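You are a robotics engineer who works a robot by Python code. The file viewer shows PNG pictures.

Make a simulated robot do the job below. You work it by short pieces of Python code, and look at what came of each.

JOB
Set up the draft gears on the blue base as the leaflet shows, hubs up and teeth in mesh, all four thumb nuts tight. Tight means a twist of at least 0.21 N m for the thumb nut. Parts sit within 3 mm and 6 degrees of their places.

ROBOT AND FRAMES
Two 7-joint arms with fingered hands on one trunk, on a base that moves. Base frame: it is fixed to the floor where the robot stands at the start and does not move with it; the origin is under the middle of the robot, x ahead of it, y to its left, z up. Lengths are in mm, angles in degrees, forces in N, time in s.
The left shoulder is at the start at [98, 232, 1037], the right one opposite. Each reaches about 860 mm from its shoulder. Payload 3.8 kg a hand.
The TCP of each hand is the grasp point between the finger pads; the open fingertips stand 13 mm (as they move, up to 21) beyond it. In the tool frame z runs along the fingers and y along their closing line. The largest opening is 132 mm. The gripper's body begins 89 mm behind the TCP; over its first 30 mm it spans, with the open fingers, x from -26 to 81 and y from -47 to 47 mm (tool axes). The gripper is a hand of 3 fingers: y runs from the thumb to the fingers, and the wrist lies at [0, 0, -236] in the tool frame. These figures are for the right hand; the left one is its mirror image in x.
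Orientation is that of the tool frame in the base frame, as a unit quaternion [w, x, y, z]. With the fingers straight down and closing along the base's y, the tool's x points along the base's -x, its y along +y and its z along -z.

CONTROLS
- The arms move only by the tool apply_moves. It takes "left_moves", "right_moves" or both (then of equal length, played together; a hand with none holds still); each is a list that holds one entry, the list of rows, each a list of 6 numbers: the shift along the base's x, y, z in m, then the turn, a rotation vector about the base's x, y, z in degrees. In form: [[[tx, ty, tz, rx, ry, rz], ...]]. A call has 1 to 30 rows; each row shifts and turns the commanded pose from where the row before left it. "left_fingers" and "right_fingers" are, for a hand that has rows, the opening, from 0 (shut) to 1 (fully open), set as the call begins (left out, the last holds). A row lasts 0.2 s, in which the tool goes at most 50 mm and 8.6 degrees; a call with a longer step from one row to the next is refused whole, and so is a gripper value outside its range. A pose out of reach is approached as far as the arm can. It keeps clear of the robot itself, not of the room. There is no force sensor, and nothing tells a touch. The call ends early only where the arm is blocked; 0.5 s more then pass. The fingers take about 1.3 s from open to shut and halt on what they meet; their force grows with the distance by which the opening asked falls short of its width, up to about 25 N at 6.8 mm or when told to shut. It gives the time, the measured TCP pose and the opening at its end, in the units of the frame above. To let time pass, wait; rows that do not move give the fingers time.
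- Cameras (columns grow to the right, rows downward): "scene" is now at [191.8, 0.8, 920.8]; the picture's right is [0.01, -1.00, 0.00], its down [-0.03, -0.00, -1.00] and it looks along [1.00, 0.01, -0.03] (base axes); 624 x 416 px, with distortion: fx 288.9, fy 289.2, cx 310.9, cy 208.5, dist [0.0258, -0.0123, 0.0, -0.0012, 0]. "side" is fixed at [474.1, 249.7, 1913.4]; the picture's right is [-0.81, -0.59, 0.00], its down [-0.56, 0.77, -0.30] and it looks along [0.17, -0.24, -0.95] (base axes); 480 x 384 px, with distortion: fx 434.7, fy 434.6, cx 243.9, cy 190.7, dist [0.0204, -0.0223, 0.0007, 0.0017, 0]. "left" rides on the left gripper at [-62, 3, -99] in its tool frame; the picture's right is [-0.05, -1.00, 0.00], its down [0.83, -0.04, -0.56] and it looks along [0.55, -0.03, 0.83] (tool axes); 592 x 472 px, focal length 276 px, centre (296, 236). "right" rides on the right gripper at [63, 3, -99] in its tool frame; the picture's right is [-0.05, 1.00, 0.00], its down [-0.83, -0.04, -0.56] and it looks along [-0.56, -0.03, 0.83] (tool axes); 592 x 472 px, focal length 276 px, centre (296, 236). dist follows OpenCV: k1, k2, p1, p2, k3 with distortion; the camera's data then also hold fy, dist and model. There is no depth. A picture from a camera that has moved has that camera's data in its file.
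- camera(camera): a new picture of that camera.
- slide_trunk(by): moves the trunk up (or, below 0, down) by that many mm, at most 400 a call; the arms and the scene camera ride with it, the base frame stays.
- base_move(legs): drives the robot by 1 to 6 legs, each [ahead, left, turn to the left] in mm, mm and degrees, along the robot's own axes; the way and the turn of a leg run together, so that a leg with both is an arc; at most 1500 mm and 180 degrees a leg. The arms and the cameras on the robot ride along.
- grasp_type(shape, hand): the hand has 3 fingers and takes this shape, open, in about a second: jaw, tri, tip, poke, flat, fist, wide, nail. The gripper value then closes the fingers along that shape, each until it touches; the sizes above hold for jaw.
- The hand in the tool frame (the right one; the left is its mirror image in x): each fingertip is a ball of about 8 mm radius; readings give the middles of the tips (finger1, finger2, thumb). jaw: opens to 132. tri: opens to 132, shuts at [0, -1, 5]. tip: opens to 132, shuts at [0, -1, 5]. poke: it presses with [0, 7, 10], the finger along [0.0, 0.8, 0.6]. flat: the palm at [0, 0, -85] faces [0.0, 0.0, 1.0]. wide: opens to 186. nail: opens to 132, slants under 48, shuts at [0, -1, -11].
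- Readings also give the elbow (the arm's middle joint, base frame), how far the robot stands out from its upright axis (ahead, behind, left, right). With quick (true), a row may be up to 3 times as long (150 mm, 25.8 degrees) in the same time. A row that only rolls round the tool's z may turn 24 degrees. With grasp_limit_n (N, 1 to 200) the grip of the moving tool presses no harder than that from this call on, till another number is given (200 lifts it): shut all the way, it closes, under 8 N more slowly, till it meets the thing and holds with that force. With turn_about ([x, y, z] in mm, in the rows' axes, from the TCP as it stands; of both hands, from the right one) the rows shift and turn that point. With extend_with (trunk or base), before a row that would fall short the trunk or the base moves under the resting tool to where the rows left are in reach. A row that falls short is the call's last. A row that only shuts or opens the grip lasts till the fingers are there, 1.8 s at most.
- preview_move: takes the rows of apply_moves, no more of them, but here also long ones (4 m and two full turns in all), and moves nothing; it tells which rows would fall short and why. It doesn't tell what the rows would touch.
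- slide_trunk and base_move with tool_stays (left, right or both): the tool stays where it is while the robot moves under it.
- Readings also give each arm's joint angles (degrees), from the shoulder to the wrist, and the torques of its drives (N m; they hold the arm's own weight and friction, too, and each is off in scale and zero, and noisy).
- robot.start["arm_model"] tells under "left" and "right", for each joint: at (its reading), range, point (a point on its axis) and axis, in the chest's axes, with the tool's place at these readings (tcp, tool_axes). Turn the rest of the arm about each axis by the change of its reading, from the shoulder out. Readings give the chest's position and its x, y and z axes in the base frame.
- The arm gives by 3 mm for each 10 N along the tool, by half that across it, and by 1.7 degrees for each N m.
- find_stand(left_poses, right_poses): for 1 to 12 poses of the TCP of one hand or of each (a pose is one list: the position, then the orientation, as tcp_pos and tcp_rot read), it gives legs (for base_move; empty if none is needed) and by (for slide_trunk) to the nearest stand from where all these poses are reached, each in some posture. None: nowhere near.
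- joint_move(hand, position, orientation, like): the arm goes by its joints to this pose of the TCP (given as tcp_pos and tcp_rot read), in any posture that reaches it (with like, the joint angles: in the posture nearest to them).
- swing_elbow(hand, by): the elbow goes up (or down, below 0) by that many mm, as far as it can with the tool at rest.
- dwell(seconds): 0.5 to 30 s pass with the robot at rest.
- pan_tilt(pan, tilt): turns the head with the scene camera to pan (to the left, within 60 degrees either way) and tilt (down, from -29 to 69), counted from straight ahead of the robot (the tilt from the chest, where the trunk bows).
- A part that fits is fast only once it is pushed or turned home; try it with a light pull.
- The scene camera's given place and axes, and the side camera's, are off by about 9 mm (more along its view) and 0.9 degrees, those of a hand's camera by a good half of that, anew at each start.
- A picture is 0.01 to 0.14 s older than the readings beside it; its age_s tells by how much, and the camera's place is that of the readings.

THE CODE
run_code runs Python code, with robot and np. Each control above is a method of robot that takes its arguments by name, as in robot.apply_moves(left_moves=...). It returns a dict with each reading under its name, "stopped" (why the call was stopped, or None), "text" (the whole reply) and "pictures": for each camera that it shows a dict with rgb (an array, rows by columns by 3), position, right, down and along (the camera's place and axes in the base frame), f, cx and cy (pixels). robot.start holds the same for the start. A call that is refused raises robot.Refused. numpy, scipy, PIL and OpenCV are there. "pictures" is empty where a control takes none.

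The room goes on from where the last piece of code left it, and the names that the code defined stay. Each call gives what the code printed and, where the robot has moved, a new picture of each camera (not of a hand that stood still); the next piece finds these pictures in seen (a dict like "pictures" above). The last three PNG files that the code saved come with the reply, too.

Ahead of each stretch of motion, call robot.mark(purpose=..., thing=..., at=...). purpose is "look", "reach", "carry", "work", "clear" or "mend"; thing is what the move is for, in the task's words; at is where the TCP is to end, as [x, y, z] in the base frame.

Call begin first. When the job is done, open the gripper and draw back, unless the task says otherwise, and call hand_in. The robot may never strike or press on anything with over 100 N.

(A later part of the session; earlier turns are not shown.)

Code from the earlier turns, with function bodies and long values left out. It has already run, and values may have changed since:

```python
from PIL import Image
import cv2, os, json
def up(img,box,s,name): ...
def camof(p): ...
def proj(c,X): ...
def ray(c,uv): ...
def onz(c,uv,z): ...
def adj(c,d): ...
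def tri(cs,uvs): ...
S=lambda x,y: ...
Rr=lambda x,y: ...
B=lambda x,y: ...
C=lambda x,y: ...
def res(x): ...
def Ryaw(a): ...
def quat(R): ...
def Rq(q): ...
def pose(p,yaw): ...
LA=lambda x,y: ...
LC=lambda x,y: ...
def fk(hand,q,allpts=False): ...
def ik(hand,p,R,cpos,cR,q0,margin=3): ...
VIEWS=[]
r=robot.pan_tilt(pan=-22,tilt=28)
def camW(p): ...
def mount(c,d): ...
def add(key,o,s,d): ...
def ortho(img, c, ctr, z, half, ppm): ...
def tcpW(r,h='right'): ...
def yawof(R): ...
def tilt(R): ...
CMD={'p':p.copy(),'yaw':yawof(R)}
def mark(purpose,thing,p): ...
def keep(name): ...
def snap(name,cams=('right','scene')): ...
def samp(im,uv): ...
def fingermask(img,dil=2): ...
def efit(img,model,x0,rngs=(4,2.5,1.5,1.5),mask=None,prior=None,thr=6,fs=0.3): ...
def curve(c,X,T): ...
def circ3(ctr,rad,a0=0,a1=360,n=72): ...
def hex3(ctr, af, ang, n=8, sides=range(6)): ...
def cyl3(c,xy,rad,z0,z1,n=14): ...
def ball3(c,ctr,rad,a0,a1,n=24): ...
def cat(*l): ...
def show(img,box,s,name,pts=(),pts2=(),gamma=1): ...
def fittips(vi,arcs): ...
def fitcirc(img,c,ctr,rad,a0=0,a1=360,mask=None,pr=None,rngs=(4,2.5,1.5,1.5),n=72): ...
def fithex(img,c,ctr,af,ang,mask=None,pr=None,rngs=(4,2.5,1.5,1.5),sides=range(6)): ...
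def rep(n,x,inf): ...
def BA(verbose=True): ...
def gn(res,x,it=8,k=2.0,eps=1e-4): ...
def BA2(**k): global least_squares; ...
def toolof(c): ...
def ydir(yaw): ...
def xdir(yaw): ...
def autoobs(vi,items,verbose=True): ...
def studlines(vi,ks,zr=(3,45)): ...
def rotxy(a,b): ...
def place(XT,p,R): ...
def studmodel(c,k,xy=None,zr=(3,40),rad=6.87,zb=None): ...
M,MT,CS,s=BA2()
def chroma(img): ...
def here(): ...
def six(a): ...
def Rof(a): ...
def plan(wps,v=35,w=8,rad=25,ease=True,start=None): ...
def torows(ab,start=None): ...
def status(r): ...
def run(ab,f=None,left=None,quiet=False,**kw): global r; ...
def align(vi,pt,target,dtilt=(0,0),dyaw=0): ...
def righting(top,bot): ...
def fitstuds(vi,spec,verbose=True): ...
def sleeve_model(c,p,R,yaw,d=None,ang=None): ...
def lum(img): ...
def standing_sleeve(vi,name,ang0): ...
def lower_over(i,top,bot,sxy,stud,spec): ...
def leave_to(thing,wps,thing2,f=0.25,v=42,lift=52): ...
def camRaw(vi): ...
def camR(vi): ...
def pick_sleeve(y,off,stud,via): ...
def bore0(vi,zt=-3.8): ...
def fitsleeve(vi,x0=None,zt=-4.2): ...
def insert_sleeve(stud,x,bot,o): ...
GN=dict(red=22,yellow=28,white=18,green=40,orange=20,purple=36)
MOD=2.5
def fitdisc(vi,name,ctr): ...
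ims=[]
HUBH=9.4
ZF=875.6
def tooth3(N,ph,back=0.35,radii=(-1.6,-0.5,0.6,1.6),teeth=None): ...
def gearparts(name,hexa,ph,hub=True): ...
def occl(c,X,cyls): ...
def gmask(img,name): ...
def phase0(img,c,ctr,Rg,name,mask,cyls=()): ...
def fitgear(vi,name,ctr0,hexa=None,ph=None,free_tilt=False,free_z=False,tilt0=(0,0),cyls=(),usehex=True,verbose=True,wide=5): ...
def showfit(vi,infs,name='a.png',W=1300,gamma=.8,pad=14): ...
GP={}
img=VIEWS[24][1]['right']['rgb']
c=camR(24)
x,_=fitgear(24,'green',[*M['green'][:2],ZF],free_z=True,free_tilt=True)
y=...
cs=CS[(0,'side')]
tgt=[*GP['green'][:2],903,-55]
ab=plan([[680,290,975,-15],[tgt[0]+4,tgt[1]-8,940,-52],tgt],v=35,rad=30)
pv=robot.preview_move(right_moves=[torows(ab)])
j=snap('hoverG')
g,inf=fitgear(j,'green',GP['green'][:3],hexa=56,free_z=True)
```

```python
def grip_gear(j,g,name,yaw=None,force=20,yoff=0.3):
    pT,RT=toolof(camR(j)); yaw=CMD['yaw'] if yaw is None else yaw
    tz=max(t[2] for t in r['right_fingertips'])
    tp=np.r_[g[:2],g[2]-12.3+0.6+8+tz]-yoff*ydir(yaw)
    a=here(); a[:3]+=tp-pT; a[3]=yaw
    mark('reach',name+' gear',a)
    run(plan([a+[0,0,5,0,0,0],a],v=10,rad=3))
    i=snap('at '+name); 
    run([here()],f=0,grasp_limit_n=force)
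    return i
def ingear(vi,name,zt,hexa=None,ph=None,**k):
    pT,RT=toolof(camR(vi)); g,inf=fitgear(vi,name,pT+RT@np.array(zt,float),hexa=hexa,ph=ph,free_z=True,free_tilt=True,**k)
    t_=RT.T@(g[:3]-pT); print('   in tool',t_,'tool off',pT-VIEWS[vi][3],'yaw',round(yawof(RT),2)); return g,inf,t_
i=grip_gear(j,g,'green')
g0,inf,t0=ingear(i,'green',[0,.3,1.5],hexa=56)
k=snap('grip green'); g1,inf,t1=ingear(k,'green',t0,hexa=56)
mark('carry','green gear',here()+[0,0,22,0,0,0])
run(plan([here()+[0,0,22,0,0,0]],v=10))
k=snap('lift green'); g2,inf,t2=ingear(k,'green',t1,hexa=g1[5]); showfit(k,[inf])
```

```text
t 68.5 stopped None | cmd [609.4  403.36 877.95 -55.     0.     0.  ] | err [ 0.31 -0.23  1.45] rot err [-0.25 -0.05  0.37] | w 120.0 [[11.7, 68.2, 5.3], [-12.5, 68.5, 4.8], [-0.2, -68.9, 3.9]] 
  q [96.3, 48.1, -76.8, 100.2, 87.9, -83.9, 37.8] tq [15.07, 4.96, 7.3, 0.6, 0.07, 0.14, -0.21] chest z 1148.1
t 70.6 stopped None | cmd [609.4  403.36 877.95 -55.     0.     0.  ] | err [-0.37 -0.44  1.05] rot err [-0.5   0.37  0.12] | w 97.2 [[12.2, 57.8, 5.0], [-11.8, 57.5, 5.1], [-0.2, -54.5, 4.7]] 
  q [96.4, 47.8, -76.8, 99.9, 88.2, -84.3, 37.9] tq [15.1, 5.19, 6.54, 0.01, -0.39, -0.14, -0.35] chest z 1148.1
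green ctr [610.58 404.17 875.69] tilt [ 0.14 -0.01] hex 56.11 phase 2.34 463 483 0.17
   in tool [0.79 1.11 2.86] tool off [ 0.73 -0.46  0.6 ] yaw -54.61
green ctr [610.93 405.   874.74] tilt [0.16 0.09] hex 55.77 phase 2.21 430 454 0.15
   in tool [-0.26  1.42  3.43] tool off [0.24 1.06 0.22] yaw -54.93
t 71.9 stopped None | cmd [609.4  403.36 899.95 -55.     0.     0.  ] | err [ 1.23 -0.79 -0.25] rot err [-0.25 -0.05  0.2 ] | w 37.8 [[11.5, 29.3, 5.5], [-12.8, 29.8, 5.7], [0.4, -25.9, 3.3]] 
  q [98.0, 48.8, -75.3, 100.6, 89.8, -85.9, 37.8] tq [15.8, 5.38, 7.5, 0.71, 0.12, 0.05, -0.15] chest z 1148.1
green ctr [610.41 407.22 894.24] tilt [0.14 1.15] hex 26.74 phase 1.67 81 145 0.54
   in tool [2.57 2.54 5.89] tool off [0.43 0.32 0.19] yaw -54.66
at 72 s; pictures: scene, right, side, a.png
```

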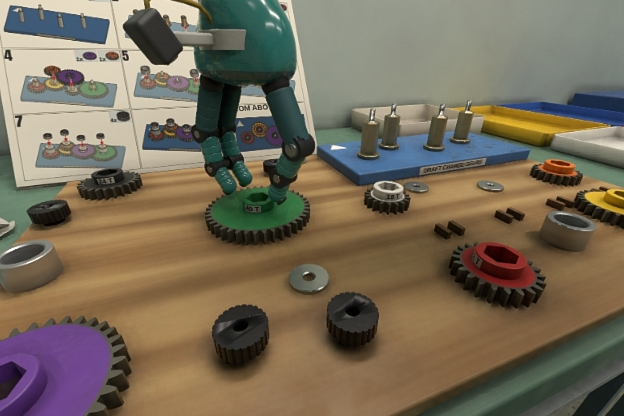

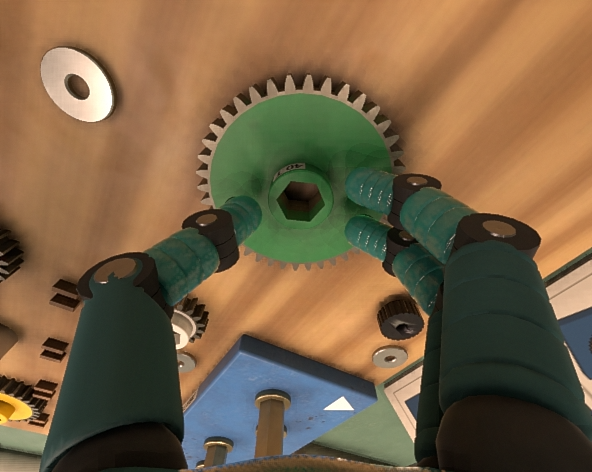

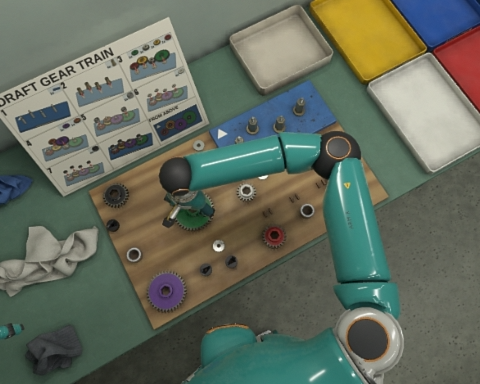

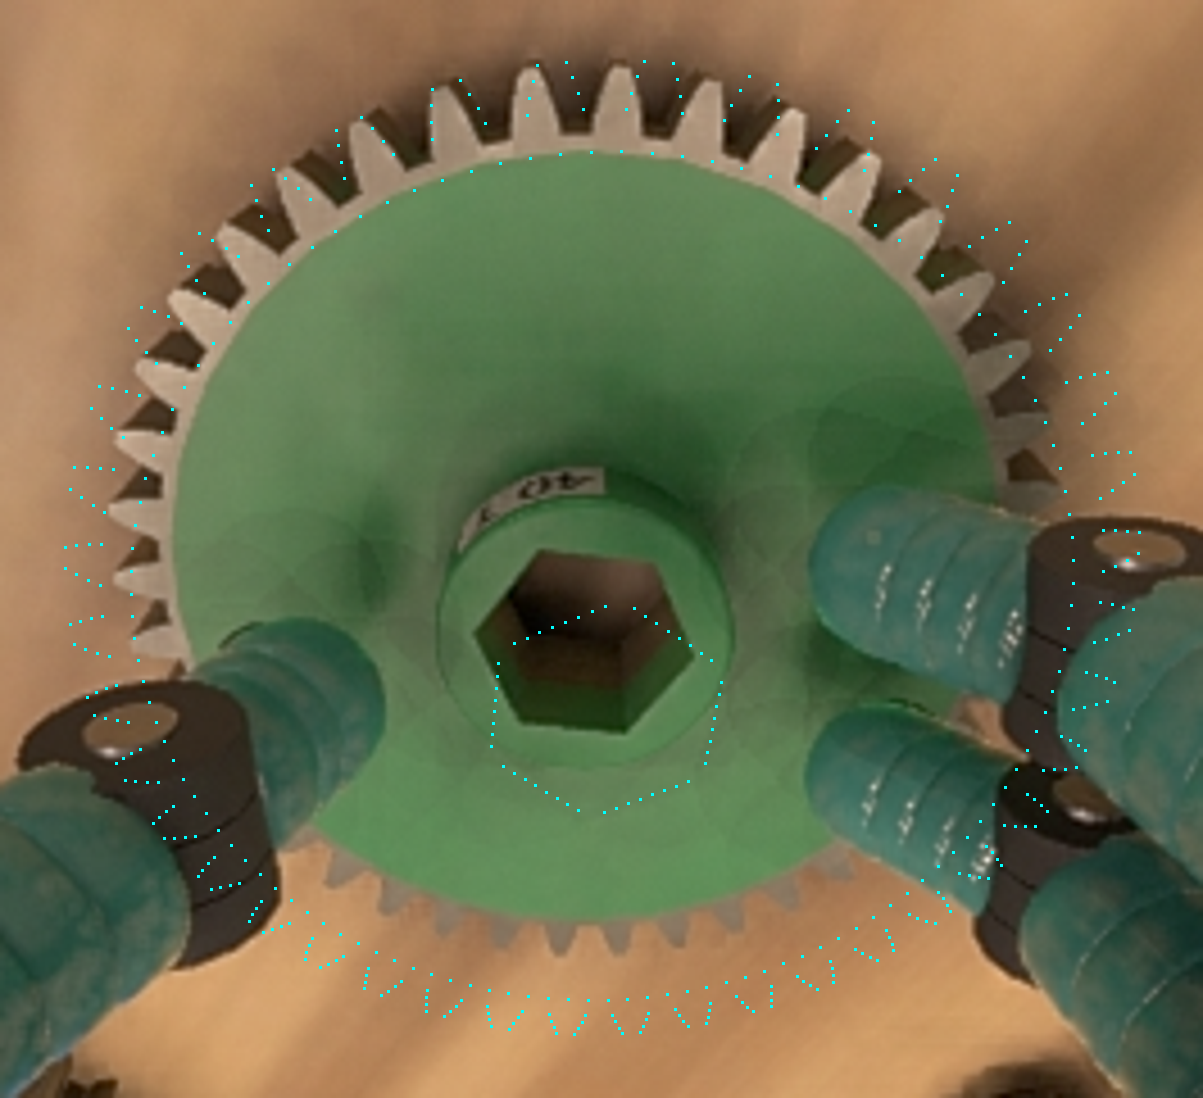

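```python
n=len(VIEWS); print([(k,VIEWS[k][0]) for k in range(n-4,n)])
show(VIEWS[n-2][1]['right']['rgb'],(130,70,470,320),4,'a.png',gamma=.8)
a=np.array(show(VIEWS[n-3][1]['scene']['rgb'],(180,150,350,260),4.2,None,gamma=.8)); b=np.array(show(VIEWS[n-2][1]['scene']['rgb'],(180,150,350,260),4.2,None,gamma=.8))
Image.fromarray(np.hstack([a,b])).save('b.png')
j=snap('regreen'); g,inf=fitgear(j,'green',[610.5,404.3,ZF],hexa=56,free_z=True); print(toolof(camR(j))[0]-CMD['p'])
```

```text
[(30, 'hoverG'), (31, 'at green'), (32, 'grip green'), (33, 'lift green')]
green ctr [610.39 404.37 875.71] tilt [0. 0.] hex 56.65 phase 2.35 317 343 0.14
[0.37 0.42 0.16]
at 73 s; pictures: a.png, b.png
```

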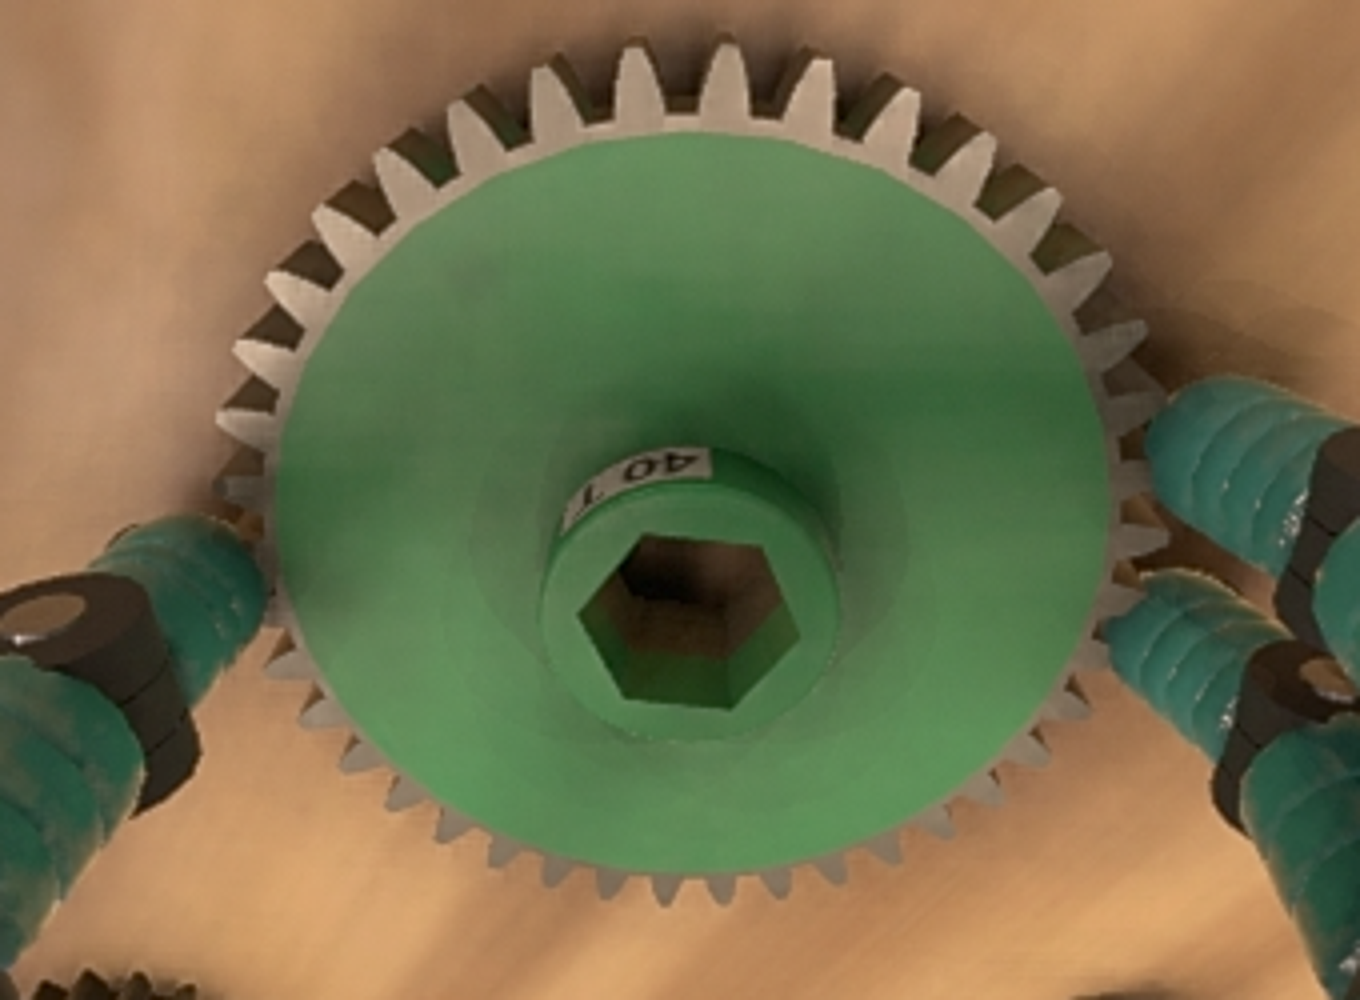

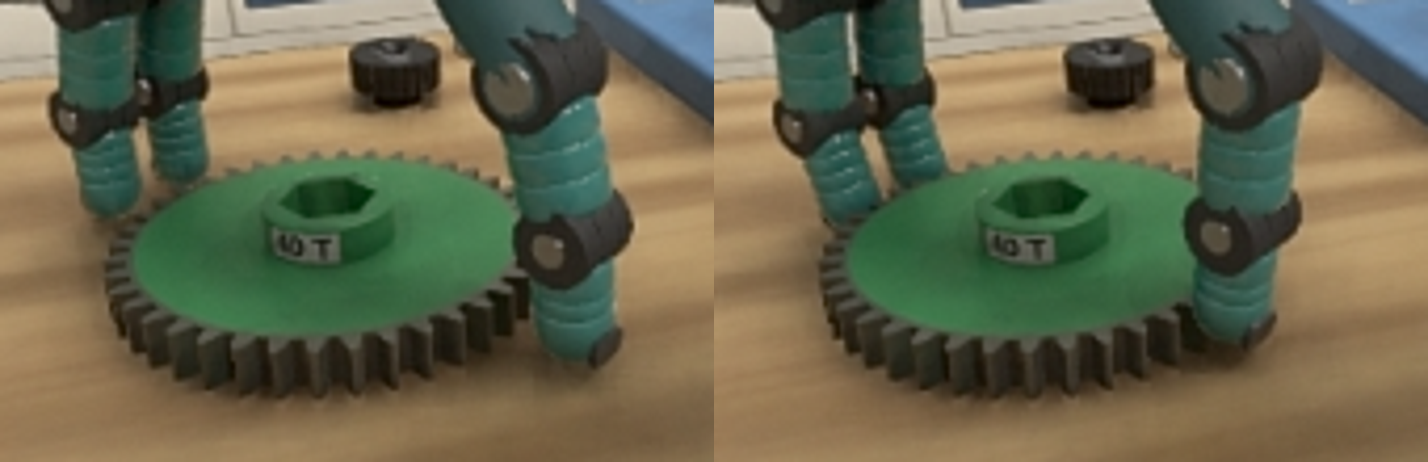

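```python
mark('mend','green gear',[609.4,403.4,873.4])
run([here()],f=0.88,quiet=True)
a=here(); a[:2]+=(np.r_[g[:2],0]-0.3*ydir(a[3])-toolof(camR(j))[0])[:2]; a[2]=873.6
run(plan([a+[0,0,6,0,0,0],a],v=9,rad=3))
i=snap('at green'); g0,inf,t0=ingear(i,'green',[0,.3,-1],hexa=56)
```

```text
t 75.8 stopped None | cmd [609.77 403.78 873.6  -55.     0.     0.  ] | err [ 0.32 -1.24  1.9 ] rot err [-0.14 -0.08  0.28] | w 115.5 [[12.1, 65.8, 5.0], [-12.0, 66.9, 5.3], [-1.0, -67.0, 3.8]] 
  q [95.7, 47.8, -76.5, 100.1, 87.3, -84.0, 37.9] tq [14.76, 5.29, 7.06, 0.95, 0.01, 0.22, -0.09] chest z 1148.1
green ctr [611.78 404.59 874.57] tilt [ 0.1  -0.13] hex 55.94 phase 2.35 461 484 0.16
   in tool [-0.33  0.8  -0.18] tool off [1.16 0.61 0.79] yaw -54.62
at 76 s; pictures: scene, right, side
```

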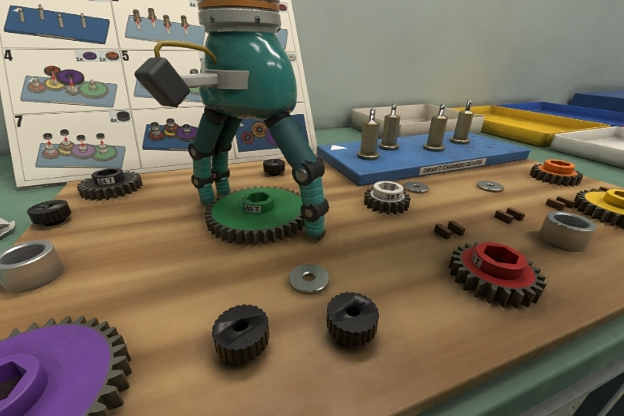

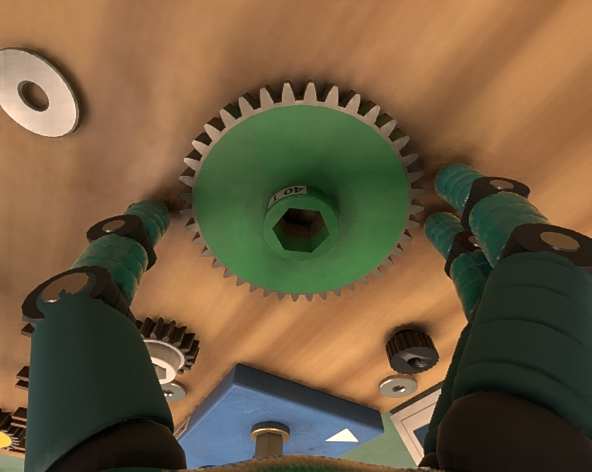

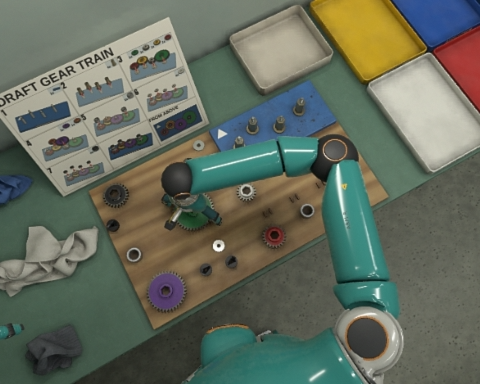

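```python
run([here()],f=0,grasp_limit_n=15)
k=snap('grip green'); g1,inf,t1=ingear(k,'green',t0,hexa=56)
mark('carry','green gear',here()+[0,0,20,0,0,0])
run(plan([here()+[0,0,20,0,0,0]],v=7))
k=snap('lift green'); g2,inf,t2=ingear(k,'green',t1,hexa=g1[5]); showfit(k,[inf])
```

```text
t 76.5 stopped None | cmd [609.77 403.78 873.6  -55.     0.     0.  ] | err [ 0.68 -1.07  2.1 ] rot err [-0.14 -0.08  0.37] | w 103.1 [[11.9, 57.9, 4.5], [-12.1, 58.8, 5.2], [-0.6, -61.3, 3.8]] 
  q [95.7, 47.8, -76.4, 100.2, 87.2, -83.9, 37.9] tq [14.59, 5.07, 6.48, 0.75, 0.36, -0.32, -0.13] chest z 1148.1
green ctr [611.1  404.85 874.69] tilt [0.13 0.01] hex 55.97 phase 2.33 451 477 0.18
   in tool [-0.34  0.44 -0.33] tool off [0.78 1.09 0.75] yaw -54.67
t 78.0 stopped None | cmd [609.77 403.78 893.6  -55.     0.     0.  ] | err [ 1.27 -0.9  -0.1 ] rot err [-0.39 -0.13  0.37] | w 58.8 [[11.4, 35.1, 4.8], [-11.5, 34.3, 4.9], [-0.4, -40.4, 3.8]] 
  q [97.1, 48.5, -75.2, 100.4, 89.0, -85.8, 37.7] tq [15.14, 5.03, 7.41, 0.65, 0.07, 0.09, -0.13] chest z 1148.1
green ctr [608.51 405.83 894.37] tilt [-2.44 -4.22] hex 47.97 phase 1.20 82 130 0.40
   in tool [ 2.95  0.27 -0.11] tool off [ 0.23 -0.51  0.67] yaw -54.66
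at 78 s; pictures: scene, right, side, a.png
```

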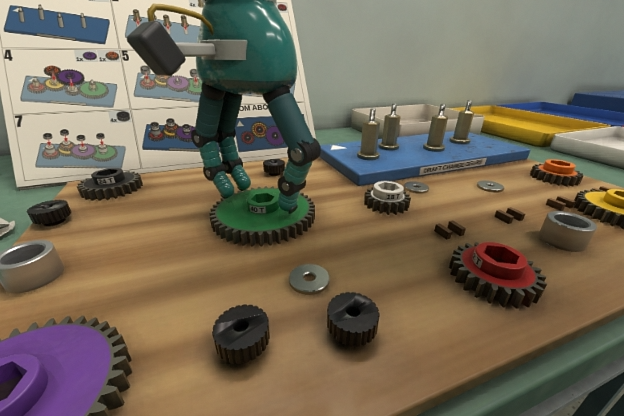

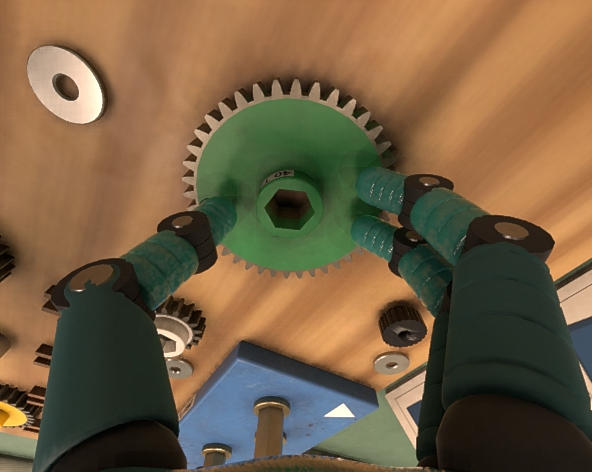

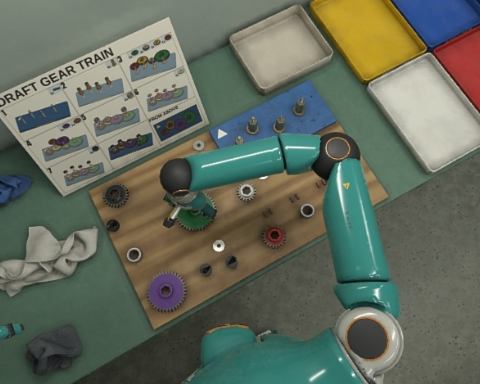

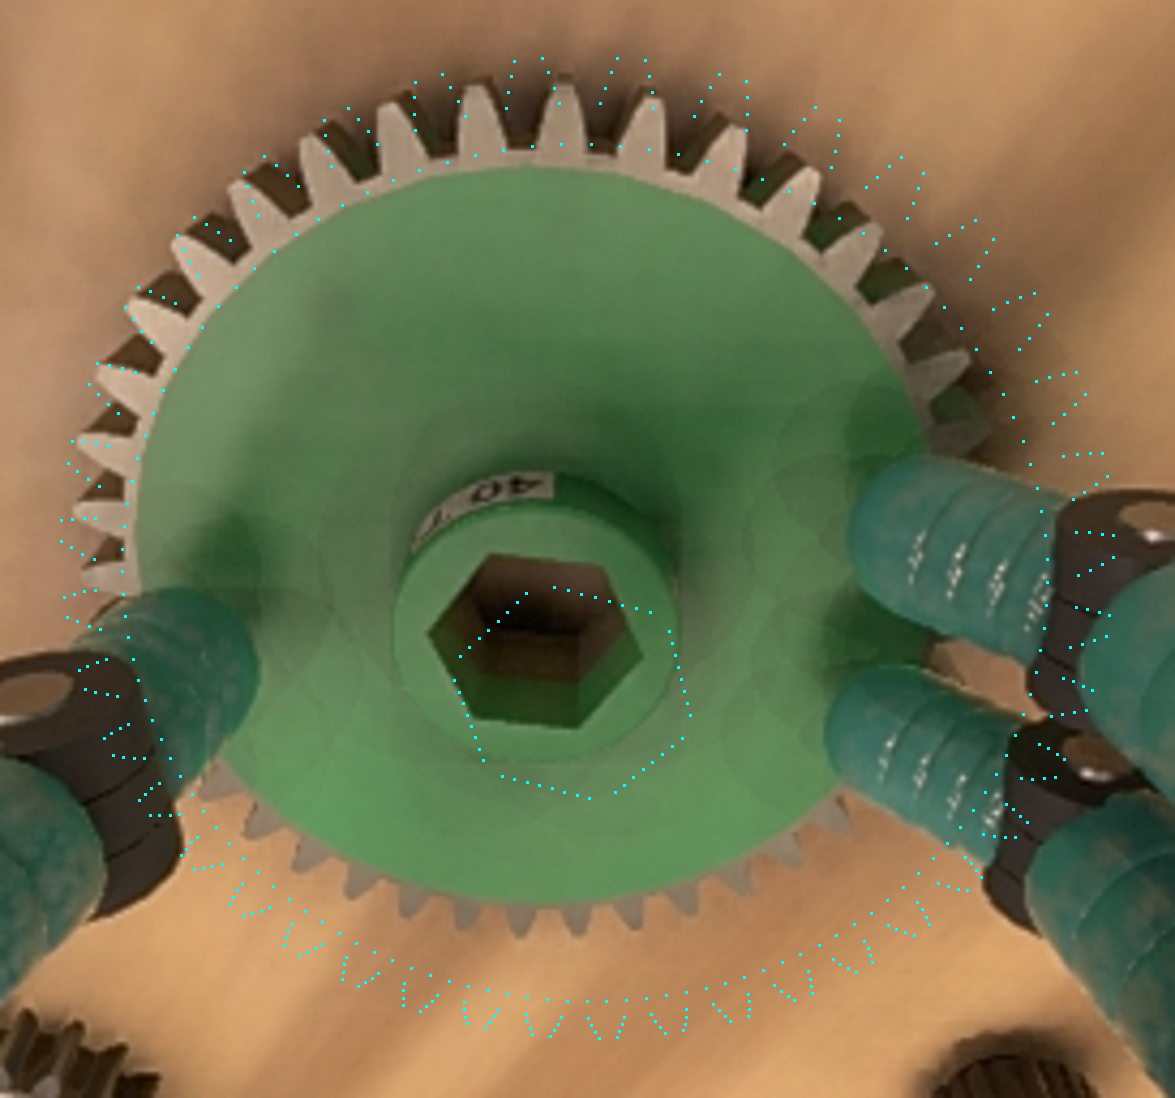

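```python
j=snap('regreen'); pT,RT=toolof(camR(j)); g,inf=fitgear(j,'green',np.array([610.6,404.5,ZF])-5*ydir(-55),hexa=55,free_z=True,wide=8); print(pT-CMD['p'],r['right_width'])
assert inf['inl']>200
mark('mend','green gear',[g[0],g[1],874])
a=here(); a[:2]+=(np.r_[g[:2],0]-0.3*ydir(a[3])-pT)[:2]; a[4:6]=-0.7*xdir(a[3])[:2]
run([a,a,a],f=0.87,quiet=True)
a[2]=874.1
run(plan([a+[0,0,5,0,0,0],a],v=8,rad=3))
i=snap('at green'); g0,inf,t0=ingear(i,'green',[0,.3,0],hexa=g[5])
run([here()],f=0,grasp_limit_n=200)
run([here()]*2,f=0)
k=snap('grip green'); g1,inf,t1=ingear(k,'green',t0,hexa=g[5])
show(VIEWS[k][1]['right']['rgb'],(130,70,470,320),4,'a.png',gamma=.8)
show(VIEWS[k][1]['scene']['rgb'],(180,150,350,260),7,'b.png',gamma=.8)
```

```text
green ctr [607.12 400.39 875.85] tilt [0. 0.] hex 55.84 phase 2.13 355 377 0.17
[-0.04 -0.52  0.61] 58.8
t 81.4 stopped None | cmd [606.92 400.73 874.1  -55.     0.4   -0.57] | err [0.9  0.29 0.6 ] rot err [-0.28 -0.29  0.44] | w 114.1 [[11.9, 65.1, 5.3], [-11.8, 65.2, 5.1], [0.0, -66.9, 3.6]] 
  q [95.0, 48.8, -75.9, 101.7, 86.4, -83.7, 38.4] tq [14.42, 4.4, 6.53, 0.52, 0.13, 0.05, -0.16] chest z 1148.2
green ctr [606.74 399.02 874.78] tilt [-0.04  0.05] hex 55.99 phase 2.08 456 486 0.17
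   in tool [-0.5  -0.64 -0.22] tool off [ 0.06 -0.93  0.46] yaw -54.72
t 82.3 stopped None | cmd [606.92 400.73 874.1  -55.     0.4   -0.57] | err [ 0.89 -0.15  0.5 ] rot err [-0.22 -0.07  0.44] | w 102.1 [[11.7, 57.8, 4.5], [-12.6, 56.2, 4.6], [0.4, -63.7, 3.7]] 
  q [95.0, 48.8, -75.9, 101.7, 86.5, -83.8, 38.3] tq [14.25, 4.71, 6.18, 0.78, 0.29, -0.23, -0.2] chest z 1148.1
t 83.1 stopped None | cmd [606.92 400.73 874.1  -55.     0.4   -0.57] | err [0.45 0.08 1.  ] rot err [-0.25 -0.18  0.53] | w 93.6 [[11.3, 53.7, 4.9], [-11.9, 52.5, 6.5], [-0.4, -59.2, 5.2]] 
  q [95.0, 48.8, -75.9, 101.7, 86.6, -83.8, 38.2] tq [13.39, 5.43, 6.34, 0.68, -0.12, 0.24, -0.05] chest z 1148.1
green ctr [605.18 397.81 874.61] tilt [0.02 0.  ] hex 55.70 phase 2.15 429 457 0.18
   in tool [-0.74 -2.08  0.05] tool off [-0.48 -1.12  0.58] yaw -54.57
at 83 s; pictures: scene, right, side, a.png, b.png
```

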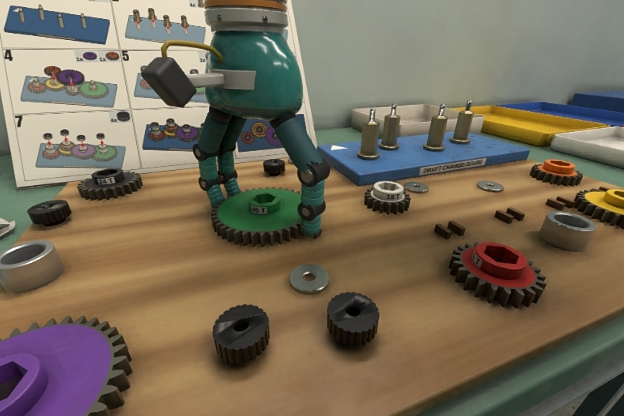

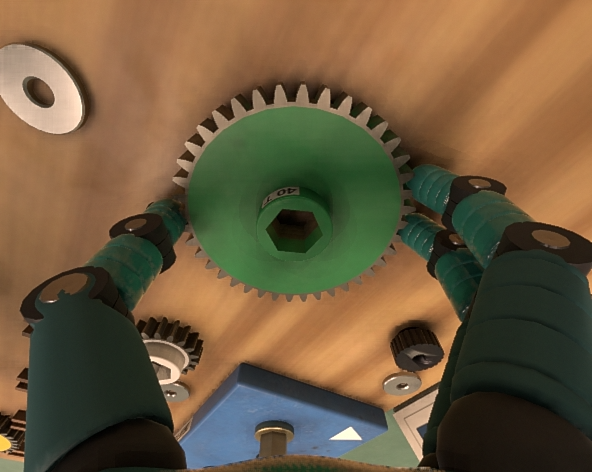

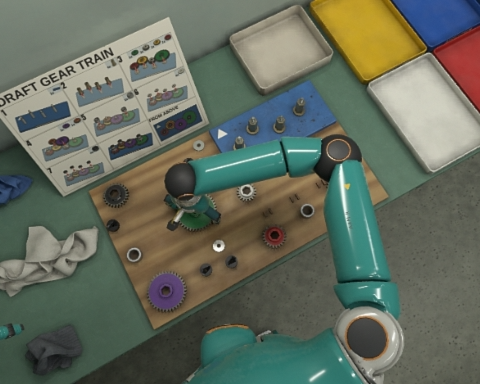

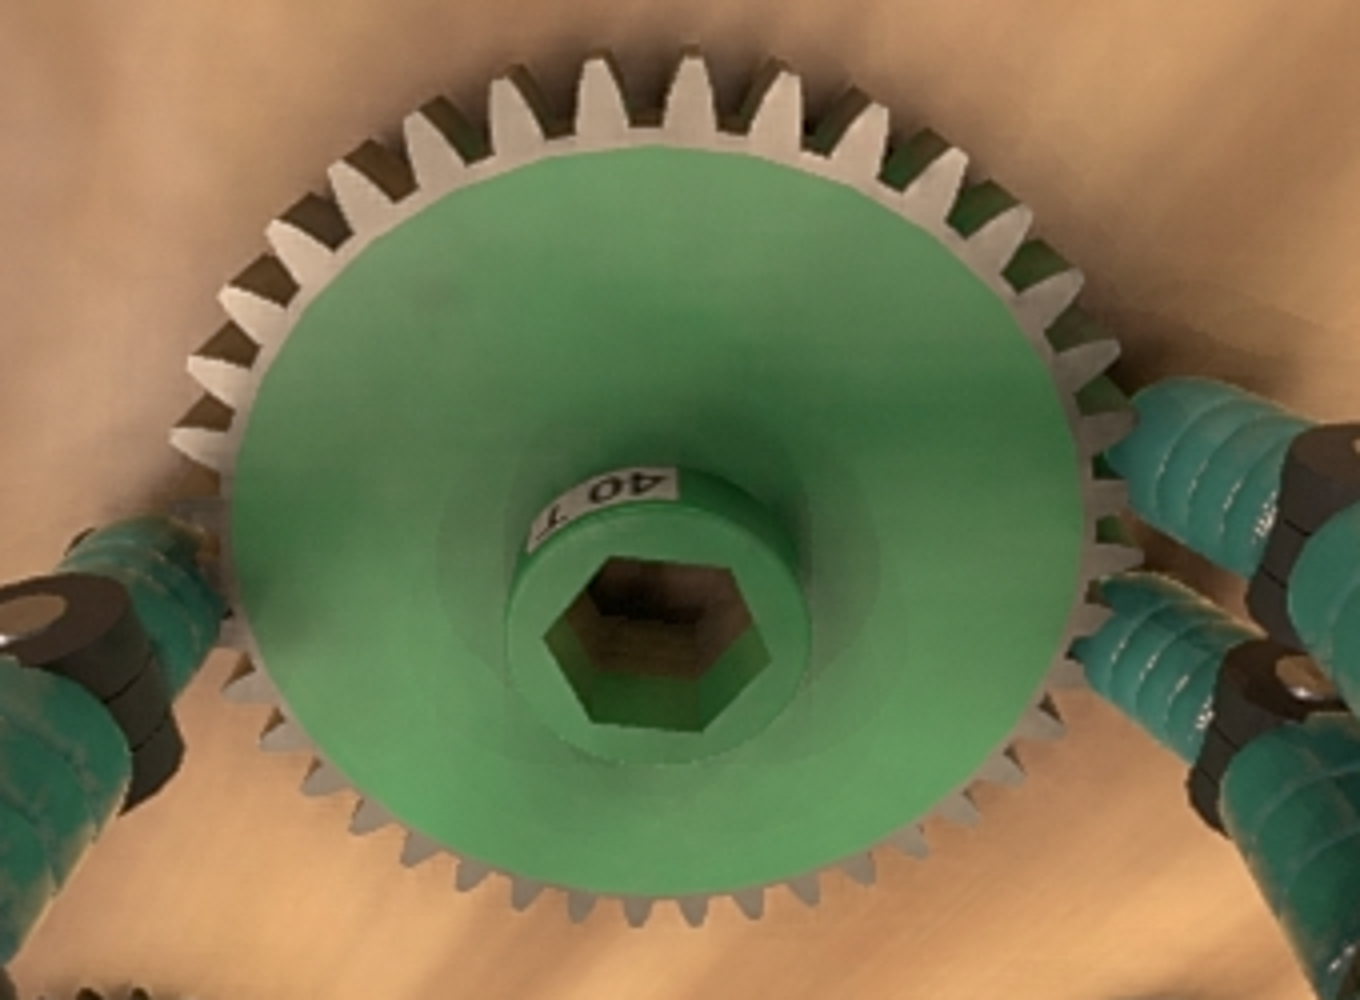

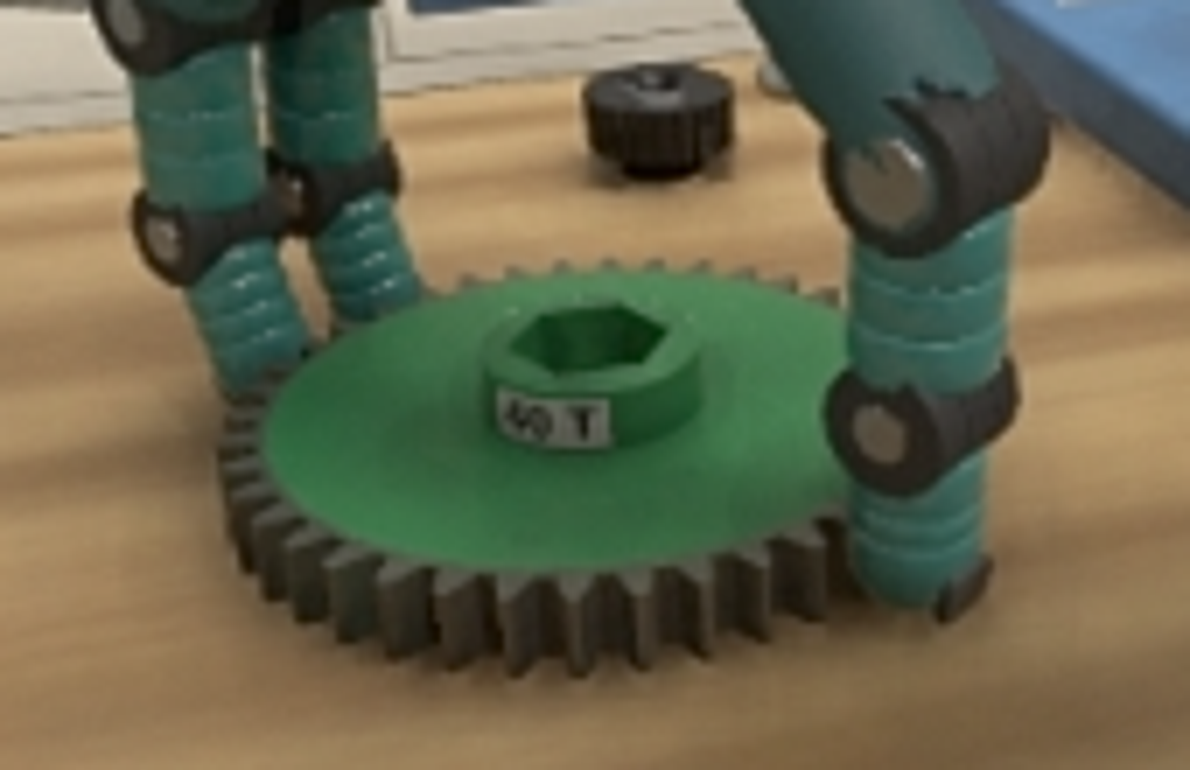

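```python
mark('carry','green gear',here()+[0,0,10,0,0,0])
a=here(); run([a+[0,0,z,0,0,0] for z in (1,2.5,5,8,10)])
k=snap('lift green'); g2,inf,t2=ingear(k,'green',t1,hexa=g1[5]); showfit(k,[inf])
show(VIEWS[k][1]['scene']['rgb'],(180,150,350,260),7,'b.png',gamma=.8)
```

```text
t 84.6 stopped None | cmd [606.92 400.73 884.1  -55.     0.4   -0.57] | err [ 2.14 -0.45 -0.2 ] rot err [-0.11 -0.1   0.37] | w 92.7 [[11.3, 53.7, 4.9], [-11.9, 52.5, 6.5], [-0.4, -59.2, 5.2]] 
  q [95.7, 49.2, -75.2, 102.1, 87.2, -84.5, 38.4] tq [18.12, 6.08, 9.71, 1.03, 0.17, 0.0, -0.08] chest z 1148.1
green ctr [607.13 399.16 883.78] tilt [ 0.53 -0.39] hex 55.37 phase 2.03 421 456 0.16
   in tool [-0.84 -2.05  0.75] tool off [1.39 0.3  0.46] yaw -54.56
at 85 s; pictures: scene, right, side, a.png, b.png
```

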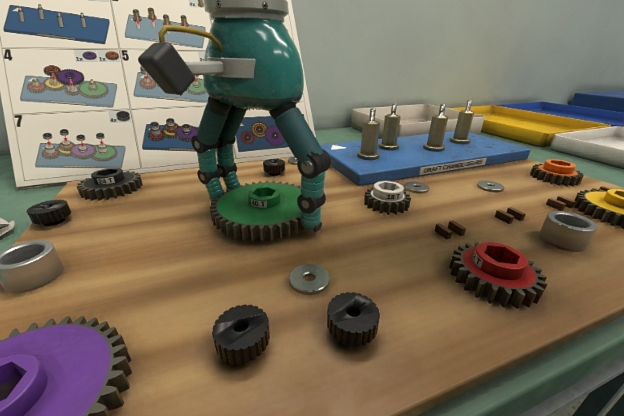

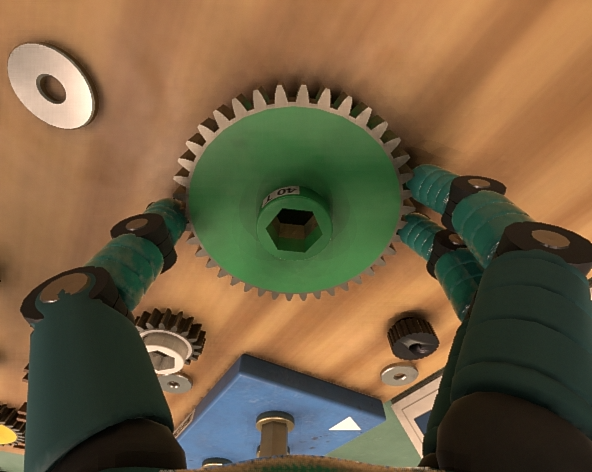

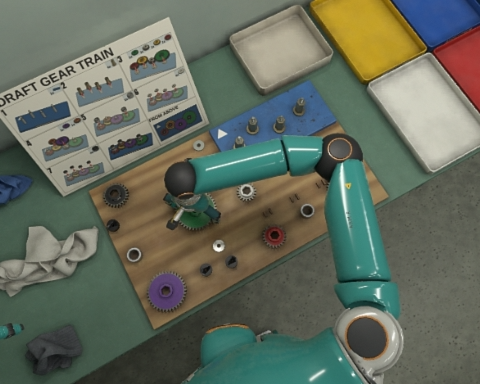

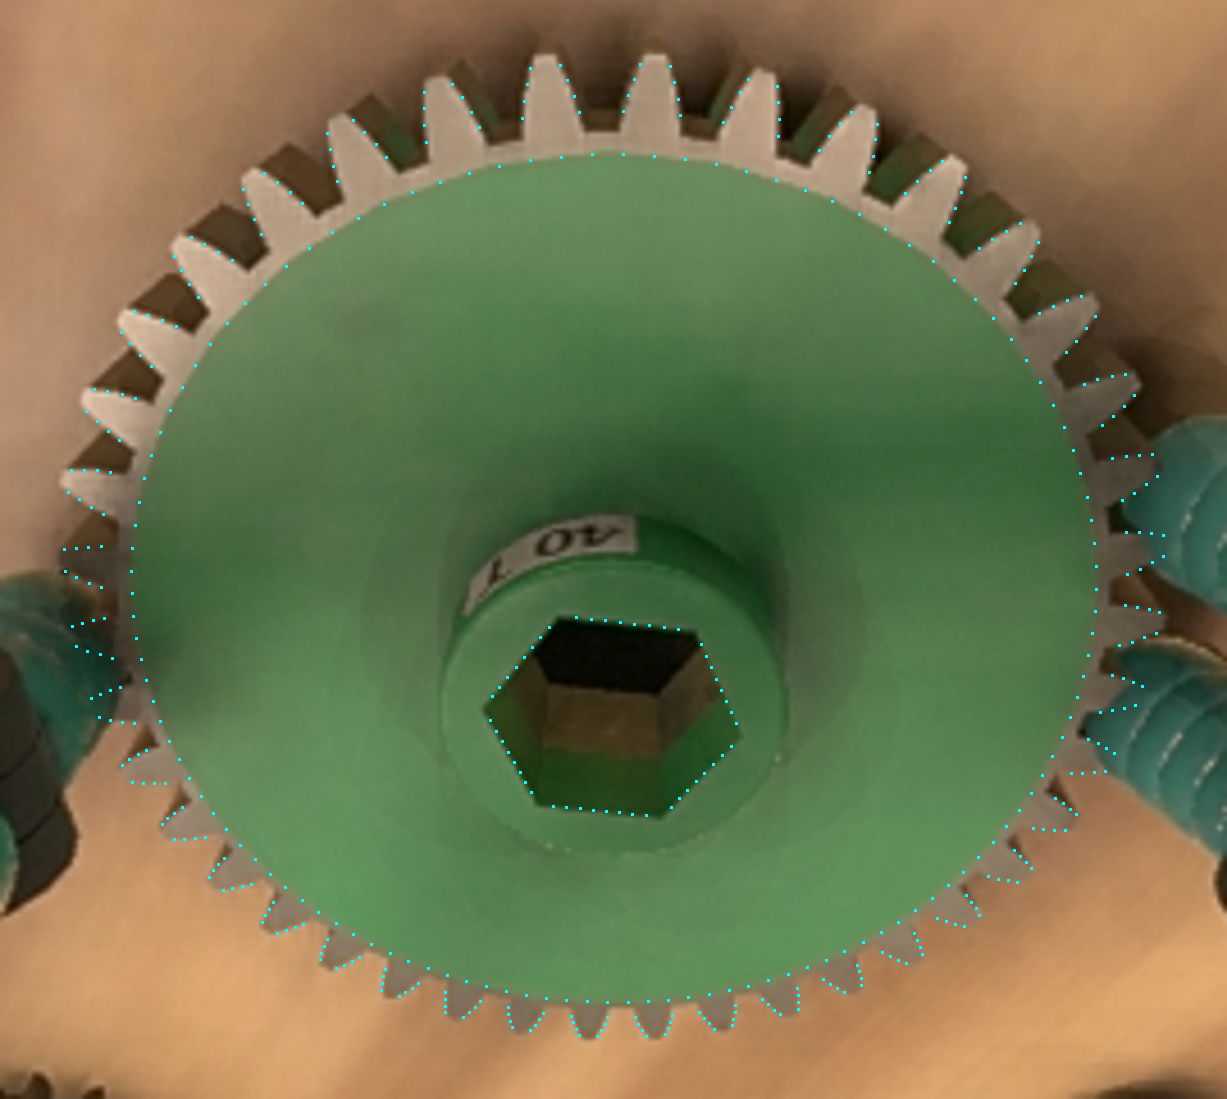

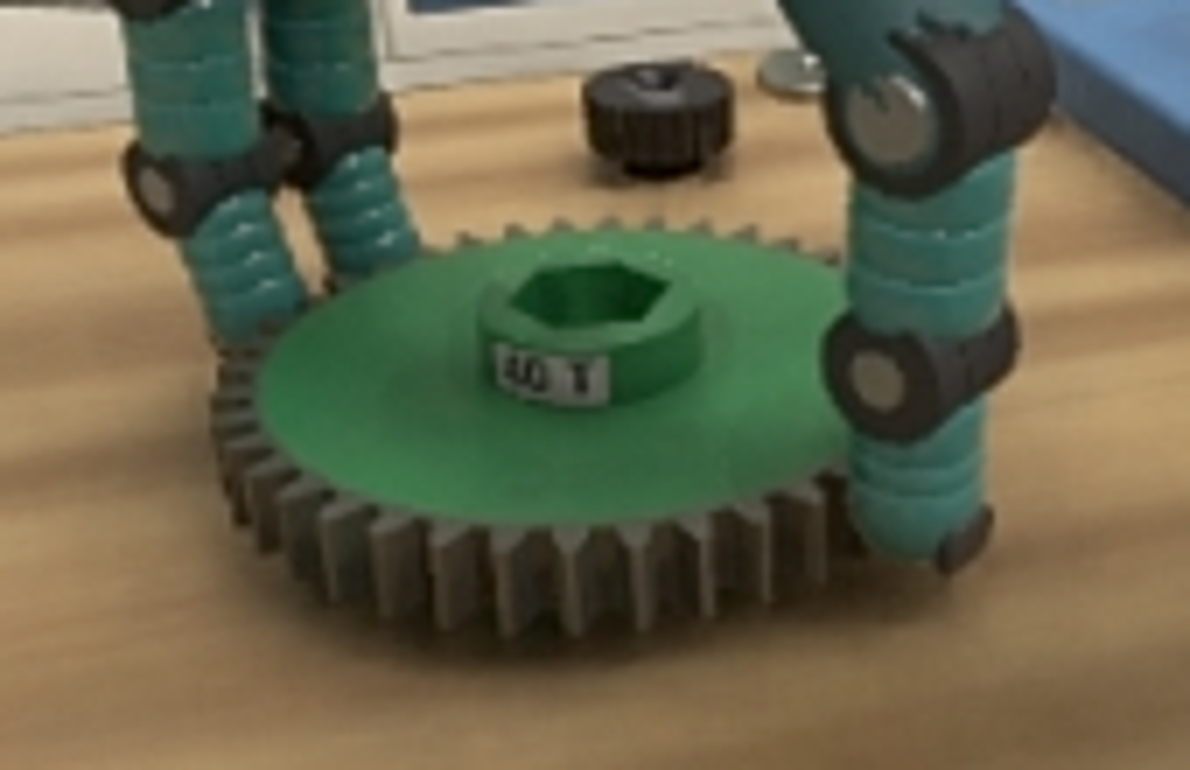

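```python
def fittip(vi,k,c=None,rng=5,img=None):
    img=VIEWS[vi][1]['right']['rgb']; c=c or camR(vi); T=M['s'+k+'t']; fm=fingermask(img,1); best=None
    d=T-c['t']; a=np.degrees(np.arctan2(d[1],d[0]))
    def mk(x): return curve(c,*circ3([x[0],x[1],T[2]],x[2],n=40))
    for dx in (-1,0,1):
        for dy in (-1,0,1):
            x,inf=efit(lum(img),mk,[T[0]+dx,T[1]+dy,TIPR],rngs=(2.5,1.5,1),mask=fm,prior=[9,9,.05],thr=4)
            if best is None or inf['inl']-inf['med']>best[1]['inl']-best[1]['med']: best=(x,inf)
    return best
TIPR=3.2; tiles=[]; TF={}
for vi,ks in [(6,'32'),(7,'3'),(8,'32'),(9,'43'),(12,'41'),(13,'41'),(15,'41'),(17,'3'),(20,'134'),(21,'134'),(23,'123'),(26,'34'),(27,'3'),(29,'1')]:
    for k in ks:
        x,inf=fittip(vi,k); u=proj(camR(vi),[x[0],x[1],M['s'+k+'t'][2]])[0]; TF[(vi,k)]=u
        print(vi,k,x[:2]-M['s'+k+'t'][:2],round(x[2],2),inf['inl'],end=' | ')
        tiles.append(np.array(show(VIEWS[vi][1]['right']['rgb'],(u[0]-18,u[1]-18,u[0]+18,u[1]+18),6,None,[inf['p'][::2]]).resize((200,200))))
while len(tiles)%7: tiles.append(tiles[0]*0)
Image.fromarray(np.vstack([np.hstack(tiles[i:i+7]) for i in range(0,len(tiles),7)])).save('a.png')
```

```text
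6 3 [0.36 1.07] 3.12 40 | 6 2 [0.9  2.26] 3.06 37 | 7 3 [0.73 0.69] 3.02 40 | 8 3 [0.67 0.81] 3.02 40 | 8 2 [1.06 1.39] 2.88 38 | 9 4 [1.55 0.29] 3.03 40 | 9 3 [1.55 1.14] 3.04 40 | 12 4 [ 1.12 -0.07] 2.95 40 | 12 1 [1.11 1.82] 3.0 39 | 13 4 [ 1.85 -0.95] 2.97 40 | 13 1 [1.82 1.2 ] 2.98 36 | 15 4 [0.39 0.05] 3.03 40 | 15 1 [0.06 2.49] 3.0 31 | 17 3 [1.27 0.25] 3.05 40 | 20 1 [0.05 1.93] 3.16 40 | 20 3 [ 0.63 -0.24] 3.03 40 | 20 4 [ 1.06 -0.93] 3.03 40 | 21 1 [-0.71  0.84] 3.06 40 | 21 3 [-0.8  -0.33] 3.02 40 | 21 4 [-0.9  -0.54] 2.99 39 | 23 1 [1.55 1.61] 3.02 30 | 23 2 [ 1.09 -0.27] 3.7 22 | 23 3 [ 1.57 -1.72] 3.08 38 | 26 3 [ 1.21 -2.09] 3.06 38 | 26 4 [-0.67  0.85] 1.75 34 | 27 3 [ 0.3  -1.26] 3.05 37 | 29 1 [-0.89  0.47] 3.04 36 |
at 85 s; pictures: a.png
```

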